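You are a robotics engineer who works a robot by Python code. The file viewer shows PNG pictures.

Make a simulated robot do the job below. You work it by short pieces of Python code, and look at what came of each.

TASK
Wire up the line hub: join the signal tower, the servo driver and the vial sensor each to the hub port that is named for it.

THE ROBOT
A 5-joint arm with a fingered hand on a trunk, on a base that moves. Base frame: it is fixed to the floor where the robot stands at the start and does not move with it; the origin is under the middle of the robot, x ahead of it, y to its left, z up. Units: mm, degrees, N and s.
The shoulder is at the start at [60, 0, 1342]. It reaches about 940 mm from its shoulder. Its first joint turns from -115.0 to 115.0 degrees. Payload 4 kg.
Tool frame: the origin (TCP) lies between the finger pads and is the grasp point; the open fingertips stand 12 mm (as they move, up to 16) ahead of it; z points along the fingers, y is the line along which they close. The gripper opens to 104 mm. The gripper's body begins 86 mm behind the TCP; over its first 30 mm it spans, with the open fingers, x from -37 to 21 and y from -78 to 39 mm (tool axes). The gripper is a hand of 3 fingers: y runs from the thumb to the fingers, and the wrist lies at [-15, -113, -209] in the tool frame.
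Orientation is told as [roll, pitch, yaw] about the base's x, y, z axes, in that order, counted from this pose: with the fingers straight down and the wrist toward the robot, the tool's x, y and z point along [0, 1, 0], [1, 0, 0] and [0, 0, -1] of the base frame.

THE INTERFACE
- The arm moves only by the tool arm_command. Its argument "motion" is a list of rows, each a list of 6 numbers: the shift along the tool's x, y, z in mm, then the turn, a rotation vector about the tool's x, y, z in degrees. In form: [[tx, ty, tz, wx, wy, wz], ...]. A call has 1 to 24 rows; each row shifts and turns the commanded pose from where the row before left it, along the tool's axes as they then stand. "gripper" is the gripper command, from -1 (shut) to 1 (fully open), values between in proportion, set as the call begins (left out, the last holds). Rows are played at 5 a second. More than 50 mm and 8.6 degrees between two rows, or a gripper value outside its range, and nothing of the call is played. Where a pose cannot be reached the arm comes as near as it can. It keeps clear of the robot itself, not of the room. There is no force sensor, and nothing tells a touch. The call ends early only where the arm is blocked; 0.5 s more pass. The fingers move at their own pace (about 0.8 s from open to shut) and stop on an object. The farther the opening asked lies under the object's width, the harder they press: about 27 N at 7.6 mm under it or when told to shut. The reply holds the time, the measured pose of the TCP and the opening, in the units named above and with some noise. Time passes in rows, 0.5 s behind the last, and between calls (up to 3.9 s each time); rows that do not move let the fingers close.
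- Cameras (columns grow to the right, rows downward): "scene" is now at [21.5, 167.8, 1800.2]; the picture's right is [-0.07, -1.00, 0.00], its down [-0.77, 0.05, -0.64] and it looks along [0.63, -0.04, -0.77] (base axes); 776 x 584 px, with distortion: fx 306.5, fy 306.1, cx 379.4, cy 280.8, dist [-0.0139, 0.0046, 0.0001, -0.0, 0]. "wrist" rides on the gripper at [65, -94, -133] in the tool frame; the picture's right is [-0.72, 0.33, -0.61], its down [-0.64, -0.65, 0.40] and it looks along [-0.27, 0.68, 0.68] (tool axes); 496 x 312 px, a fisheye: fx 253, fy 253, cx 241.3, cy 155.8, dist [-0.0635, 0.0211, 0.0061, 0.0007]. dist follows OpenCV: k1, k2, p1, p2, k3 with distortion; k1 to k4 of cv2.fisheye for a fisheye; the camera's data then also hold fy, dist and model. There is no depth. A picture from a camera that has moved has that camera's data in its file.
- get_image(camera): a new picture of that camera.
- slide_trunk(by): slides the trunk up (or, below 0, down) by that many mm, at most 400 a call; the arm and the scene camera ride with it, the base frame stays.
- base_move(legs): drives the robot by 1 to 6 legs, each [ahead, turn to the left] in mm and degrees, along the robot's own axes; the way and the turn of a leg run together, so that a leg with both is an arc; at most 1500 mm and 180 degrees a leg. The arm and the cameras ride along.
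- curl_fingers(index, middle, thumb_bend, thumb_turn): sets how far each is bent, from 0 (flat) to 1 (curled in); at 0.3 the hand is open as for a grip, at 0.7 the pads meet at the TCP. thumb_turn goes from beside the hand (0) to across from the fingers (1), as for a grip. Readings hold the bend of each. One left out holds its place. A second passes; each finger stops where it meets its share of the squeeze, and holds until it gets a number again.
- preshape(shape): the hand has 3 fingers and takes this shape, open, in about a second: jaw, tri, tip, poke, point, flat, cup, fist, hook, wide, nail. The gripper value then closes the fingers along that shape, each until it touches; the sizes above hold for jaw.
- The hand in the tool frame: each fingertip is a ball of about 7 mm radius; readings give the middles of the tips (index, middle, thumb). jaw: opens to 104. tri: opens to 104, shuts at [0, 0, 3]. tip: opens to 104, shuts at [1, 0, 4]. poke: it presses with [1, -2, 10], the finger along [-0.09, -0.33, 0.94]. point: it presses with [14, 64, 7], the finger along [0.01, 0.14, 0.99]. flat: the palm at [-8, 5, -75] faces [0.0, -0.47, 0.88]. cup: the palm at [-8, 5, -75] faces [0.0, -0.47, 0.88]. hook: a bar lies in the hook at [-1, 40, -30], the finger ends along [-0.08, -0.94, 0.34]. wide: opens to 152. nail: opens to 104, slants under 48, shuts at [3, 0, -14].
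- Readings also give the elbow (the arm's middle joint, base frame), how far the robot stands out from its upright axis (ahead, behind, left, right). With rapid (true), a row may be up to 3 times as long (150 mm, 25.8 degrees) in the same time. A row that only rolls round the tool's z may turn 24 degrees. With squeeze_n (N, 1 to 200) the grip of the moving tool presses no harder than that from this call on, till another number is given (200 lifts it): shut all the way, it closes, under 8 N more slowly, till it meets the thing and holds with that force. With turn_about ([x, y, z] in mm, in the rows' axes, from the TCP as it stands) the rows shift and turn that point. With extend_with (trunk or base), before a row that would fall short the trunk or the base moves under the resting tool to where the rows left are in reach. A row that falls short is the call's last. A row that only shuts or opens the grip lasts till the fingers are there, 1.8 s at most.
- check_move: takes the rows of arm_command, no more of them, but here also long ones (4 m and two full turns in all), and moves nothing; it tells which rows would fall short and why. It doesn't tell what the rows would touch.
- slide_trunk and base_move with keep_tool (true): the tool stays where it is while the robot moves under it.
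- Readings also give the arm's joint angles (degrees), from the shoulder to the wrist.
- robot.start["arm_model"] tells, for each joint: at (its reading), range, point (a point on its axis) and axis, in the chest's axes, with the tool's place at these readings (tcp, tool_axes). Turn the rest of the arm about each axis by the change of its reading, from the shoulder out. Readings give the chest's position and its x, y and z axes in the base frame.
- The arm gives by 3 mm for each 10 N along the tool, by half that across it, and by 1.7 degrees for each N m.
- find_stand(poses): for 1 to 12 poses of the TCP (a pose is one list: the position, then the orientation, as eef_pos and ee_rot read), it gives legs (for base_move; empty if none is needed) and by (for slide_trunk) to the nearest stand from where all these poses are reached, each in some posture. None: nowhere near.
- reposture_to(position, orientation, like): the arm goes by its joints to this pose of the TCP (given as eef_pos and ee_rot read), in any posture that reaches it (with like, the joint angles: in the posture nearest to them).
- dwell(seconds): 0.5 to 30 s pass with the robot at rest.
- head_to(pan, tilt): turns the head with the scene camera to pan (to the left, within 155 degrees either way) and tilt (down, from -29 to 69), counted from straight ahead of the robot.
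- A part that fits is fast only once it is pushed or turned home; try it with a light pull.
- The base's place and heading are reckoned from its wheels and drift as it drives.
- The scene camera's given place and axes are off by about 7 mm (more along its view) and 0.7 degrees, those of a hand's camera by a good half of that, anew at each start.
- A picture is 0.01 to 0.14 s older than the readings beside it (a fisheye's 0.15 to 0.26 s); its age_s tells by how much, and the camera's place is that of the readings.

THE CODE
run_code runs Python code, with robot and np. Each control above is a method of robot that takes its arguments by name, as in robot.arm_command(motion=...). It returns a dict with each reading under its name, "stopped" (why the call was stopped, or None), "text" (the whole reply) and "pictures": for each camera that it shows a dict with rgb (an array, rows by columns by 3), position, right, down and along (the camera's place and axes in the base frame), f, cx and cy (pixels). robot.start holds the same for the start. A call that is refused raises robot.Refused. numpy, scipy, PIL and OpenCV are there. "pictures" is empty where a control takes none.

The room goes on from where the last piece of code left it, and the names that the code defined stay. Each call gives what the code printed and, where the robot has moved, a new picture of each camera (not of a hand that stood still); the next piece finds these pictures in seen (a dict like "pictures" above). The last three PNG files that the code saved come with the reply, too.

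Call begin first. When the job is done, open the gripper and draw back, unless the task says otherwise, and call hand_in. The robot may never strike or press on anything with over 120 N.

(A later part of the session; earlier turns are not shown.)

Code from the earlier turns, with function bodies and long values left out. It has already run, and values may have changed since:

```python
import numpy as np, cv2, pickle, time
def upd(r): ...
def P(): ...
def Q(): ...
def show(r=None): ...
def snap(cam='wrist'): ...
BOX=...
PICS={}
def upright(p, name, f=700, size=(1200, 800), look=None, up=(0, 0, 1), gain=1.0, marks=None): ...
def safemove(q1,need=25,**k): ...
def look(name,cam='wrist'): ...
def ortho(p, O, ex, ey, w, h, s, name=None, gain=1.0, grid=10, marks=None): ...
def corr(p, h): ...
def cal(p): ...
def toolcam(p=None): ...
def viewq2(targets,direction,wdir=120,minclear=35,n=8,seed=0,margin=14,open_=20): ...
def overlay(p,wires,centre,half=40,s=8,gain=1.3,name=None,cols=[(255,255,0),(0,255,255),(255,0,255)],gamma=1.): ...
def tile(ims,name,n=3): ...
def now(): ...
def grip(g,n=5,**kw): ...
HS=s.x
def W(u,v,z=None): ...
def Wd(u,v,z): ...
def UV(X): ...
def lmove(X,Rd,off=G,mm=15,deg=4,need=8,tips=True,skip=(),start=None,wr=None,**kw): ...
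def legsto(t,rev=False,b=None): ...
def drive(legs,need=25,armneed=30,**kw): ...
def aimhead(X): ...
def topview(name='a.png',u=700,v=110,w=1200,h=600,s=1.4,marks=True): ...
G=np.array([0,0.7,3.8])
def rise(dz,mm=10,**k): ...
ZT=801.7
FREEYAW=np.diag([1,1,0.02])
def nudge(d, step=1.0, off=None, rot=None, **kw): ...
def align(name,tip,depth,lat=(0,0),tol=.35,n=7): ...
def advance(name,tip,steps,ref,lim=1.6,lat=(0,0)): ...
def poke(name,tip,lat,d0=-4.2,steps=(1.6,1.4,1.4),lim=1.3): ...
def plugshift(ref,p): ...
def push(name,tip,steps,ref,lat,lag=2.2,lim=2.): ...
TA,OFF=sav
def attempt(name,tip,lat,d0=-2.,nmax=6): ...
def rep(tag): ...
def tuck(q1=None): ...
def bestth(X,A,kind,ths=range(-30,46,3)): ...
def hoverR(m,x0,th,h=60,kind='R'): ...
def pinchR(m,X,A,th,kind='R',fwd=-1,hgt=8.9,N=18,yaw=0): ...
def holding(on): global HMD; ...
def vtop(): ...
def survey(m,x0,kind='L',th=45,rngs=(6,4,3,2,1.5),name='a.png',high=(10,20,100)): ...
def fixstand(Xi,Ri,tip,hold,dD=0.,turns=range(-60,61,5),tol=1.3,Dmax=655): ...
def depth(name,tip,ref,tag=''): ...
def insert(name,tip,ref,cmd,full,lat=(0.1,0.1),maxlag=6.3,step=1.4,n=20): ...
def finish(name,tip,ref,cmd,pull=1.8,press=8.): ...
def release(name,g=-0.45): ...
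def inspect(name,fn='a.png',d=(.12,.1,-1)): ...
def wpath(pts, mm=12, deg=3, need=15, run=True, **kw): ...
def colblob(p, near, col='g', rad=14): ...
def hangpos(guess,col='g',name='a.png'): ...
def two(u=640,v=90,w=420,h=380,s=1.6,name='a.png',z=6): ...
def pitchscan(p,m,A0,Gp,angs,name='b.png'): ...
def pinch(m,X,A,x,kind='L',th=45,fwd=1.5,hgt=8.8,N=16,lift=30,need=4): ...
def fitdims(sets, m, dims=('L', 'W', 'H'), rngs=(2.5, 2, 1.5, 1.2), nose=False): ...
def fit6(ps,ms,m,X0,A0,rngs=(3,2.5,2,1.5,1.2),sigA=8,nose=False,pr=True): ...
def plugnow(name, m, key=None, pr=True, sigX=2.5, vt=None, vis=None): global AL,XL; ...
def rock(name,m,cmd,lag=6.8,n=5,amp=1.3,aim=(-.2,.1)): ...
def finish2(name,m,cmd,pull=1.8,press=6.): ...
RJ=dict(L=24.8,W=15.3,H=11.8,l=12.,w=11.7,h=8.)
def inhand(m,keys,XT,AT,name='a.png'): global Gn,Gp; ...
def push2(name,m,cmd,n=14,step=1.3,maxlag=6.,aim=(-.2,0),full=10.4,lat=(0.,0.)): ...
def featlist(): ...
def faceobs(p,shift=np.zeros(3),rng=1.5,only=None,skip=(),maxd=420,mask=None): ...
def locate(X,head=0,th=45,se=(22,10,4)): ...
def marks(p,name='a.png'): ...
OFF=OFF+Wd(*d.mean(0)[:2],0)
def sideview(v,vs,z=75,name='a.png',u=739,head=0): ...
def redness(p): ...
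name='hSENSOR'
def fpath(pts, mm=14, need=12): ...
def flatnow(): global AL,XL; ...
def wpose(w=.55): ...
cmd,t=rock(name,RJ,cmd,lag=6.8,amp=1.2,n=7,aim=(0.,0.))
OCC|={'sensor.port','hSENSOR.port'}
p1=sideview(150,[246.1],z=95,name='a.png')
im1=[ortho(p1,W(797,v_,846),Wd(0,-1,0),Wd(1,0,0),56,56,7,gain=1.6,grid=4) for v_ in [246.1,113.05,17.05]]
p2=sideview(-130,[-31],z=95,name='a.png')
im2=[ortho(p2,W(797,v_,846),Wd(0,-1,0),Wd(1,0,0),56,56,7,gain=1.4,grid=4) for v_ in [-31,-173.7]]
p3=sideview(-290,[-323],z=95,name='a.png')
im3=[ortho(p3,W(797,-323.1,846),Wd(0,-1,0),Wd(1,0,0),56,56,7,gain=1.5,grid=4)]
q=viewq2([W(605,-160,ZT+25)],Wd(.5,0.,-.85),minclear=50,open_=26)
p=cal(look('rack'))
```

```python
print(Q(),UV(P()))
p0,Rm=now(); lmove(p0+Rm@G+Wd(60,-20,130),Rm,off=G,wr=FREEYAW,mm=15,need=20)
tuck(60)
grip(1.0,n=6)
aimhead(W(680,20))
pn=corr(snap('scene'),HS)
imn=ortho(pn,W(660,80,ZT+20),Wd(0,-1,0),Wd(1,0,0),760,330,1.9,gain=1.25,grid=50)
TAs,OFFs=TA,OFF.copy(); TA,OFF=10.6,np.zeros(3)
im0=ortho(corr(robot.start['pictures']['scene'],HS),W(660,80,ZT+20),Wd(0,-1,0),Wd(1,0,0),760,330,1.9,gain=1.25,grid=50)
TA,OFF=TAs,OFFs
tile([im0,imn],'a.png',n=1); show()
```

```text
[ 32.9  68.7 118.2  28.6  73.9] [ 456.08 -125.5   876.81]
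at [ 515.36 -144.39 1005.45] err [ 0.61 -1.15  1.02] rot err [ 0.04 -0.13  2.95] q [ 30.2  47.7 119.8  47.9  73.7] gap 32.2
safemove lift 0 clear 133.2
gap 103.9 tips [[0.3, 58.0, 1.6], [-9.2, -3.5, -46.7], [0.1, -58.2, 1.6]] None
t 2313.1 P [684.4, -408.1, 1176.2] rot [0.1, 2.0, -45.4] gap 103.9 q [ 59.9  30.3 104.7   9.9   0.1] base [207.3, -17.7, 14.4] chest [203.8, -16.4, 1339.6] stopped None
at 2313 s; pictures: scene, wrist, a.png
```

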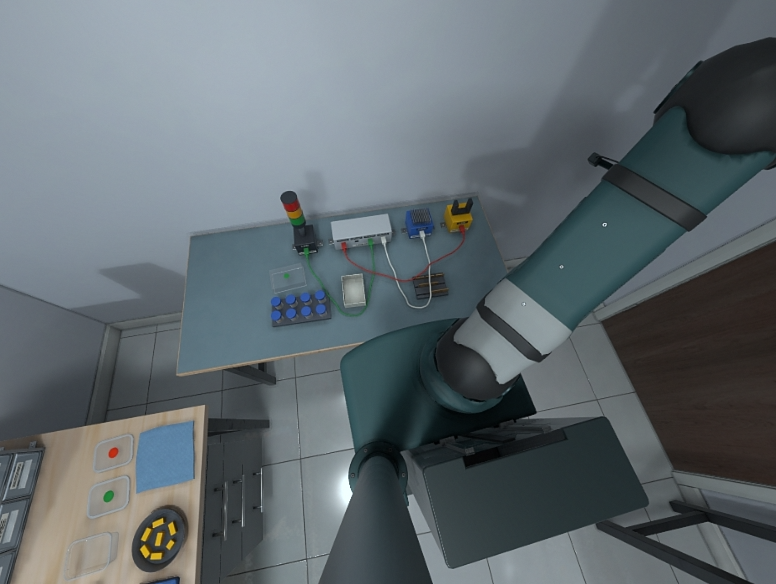

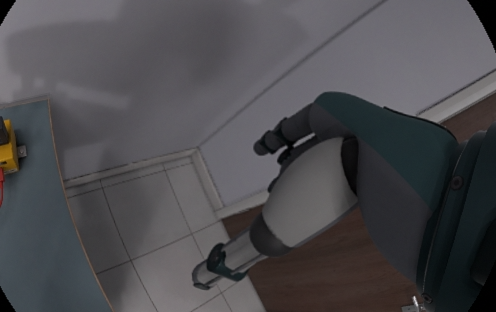

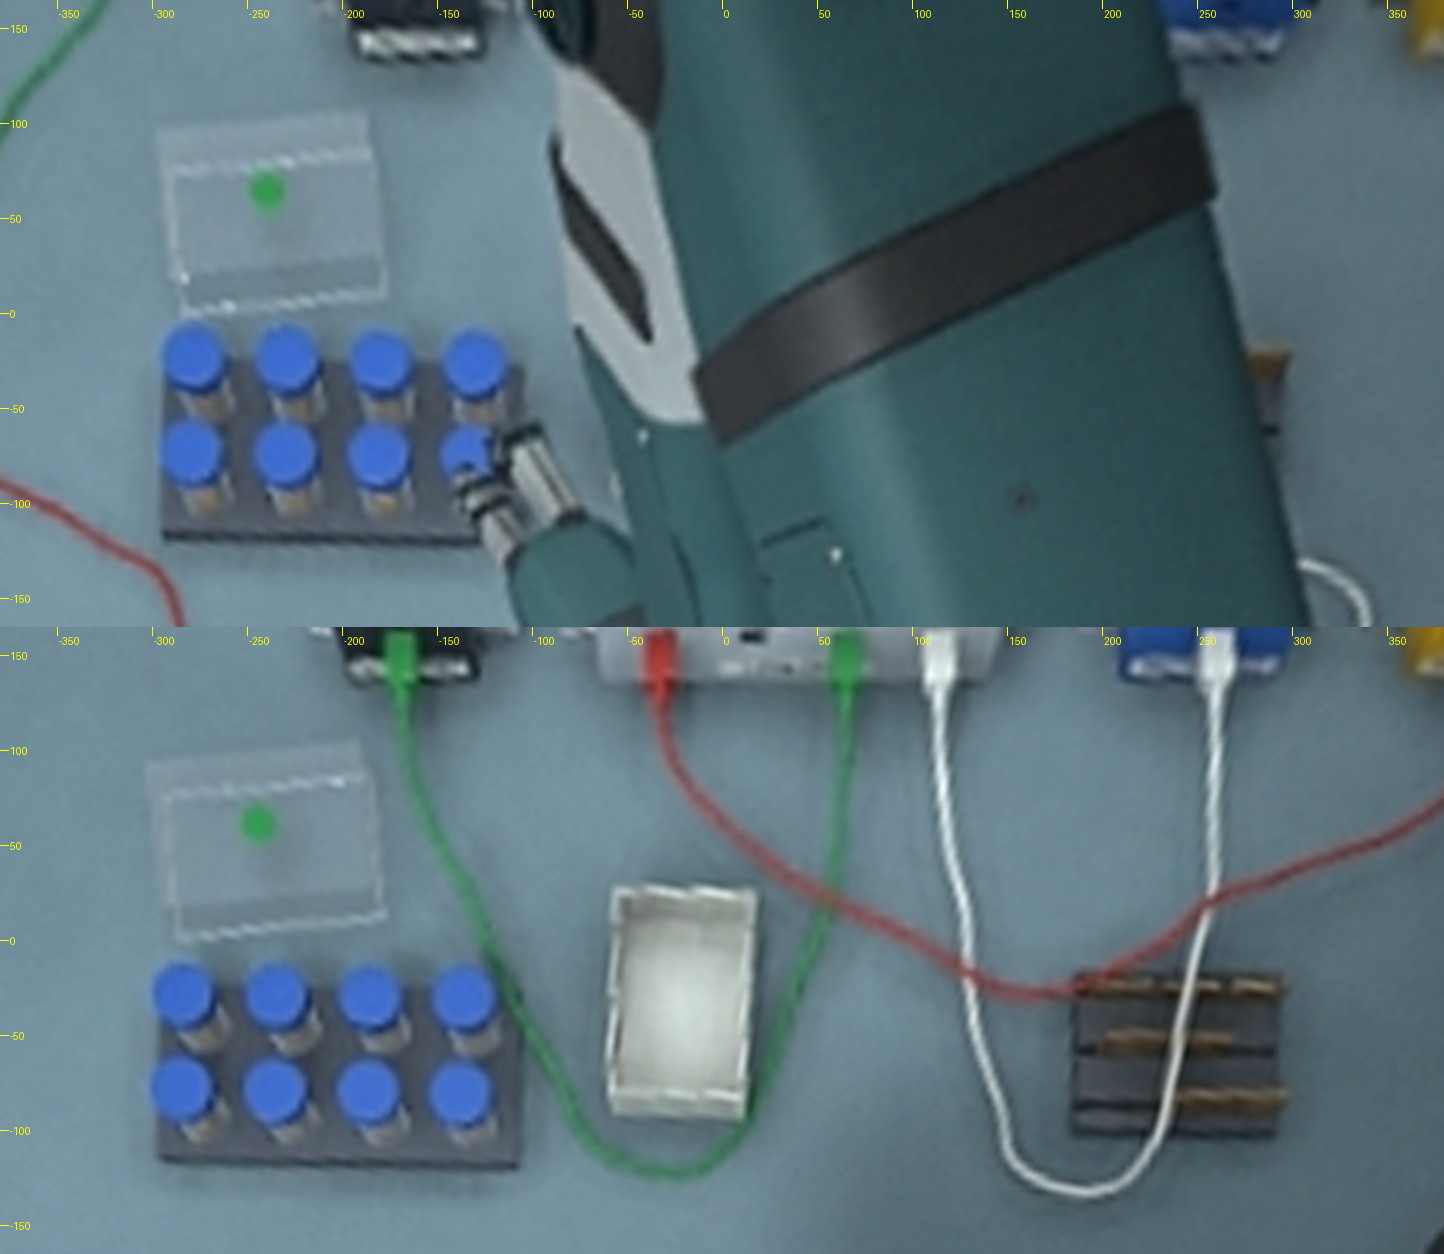

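```python
r = robot.get_image(camera="scene")
from PIL import Image
Image.fromarray(r["pictures"]["scene"]["rgb"]).resize((1552,1168), Image.LANCZOS).save("final_check.png")
print(r["text"][:1200])
```

```text
taken
at 2313 s; pictures: final_check.png
```

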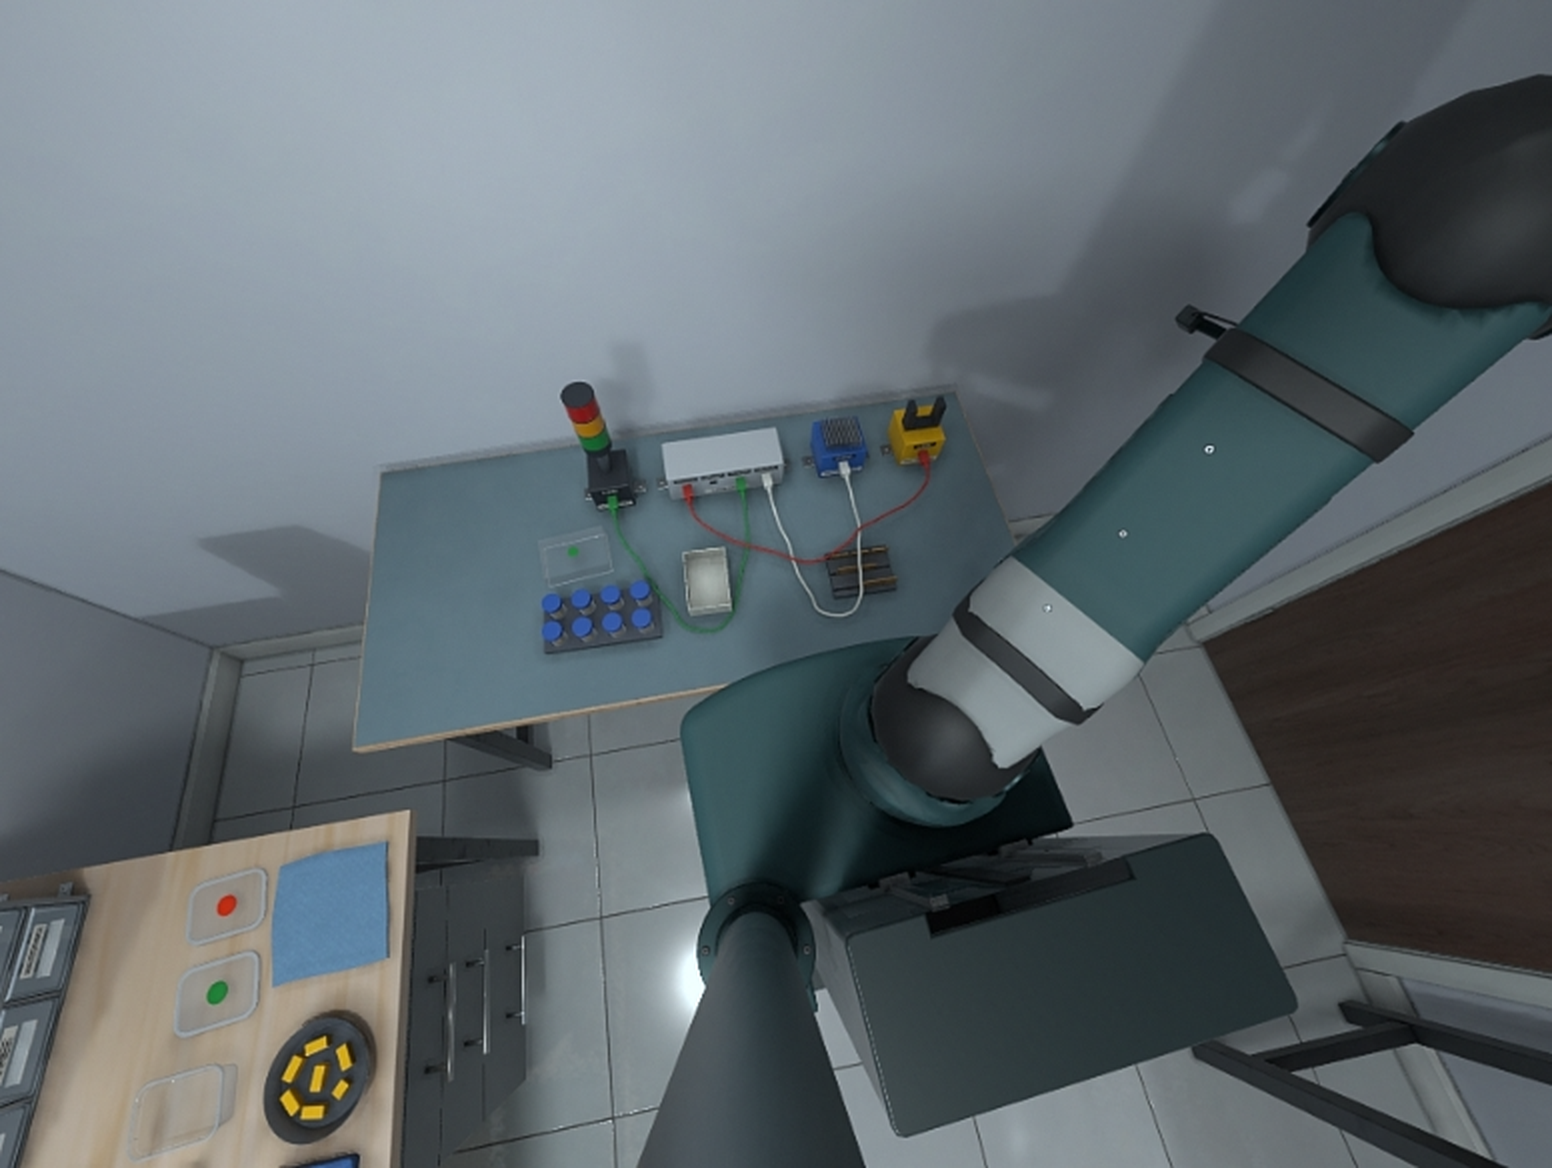

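Request:
hand_in()

```text
Handed in.
```

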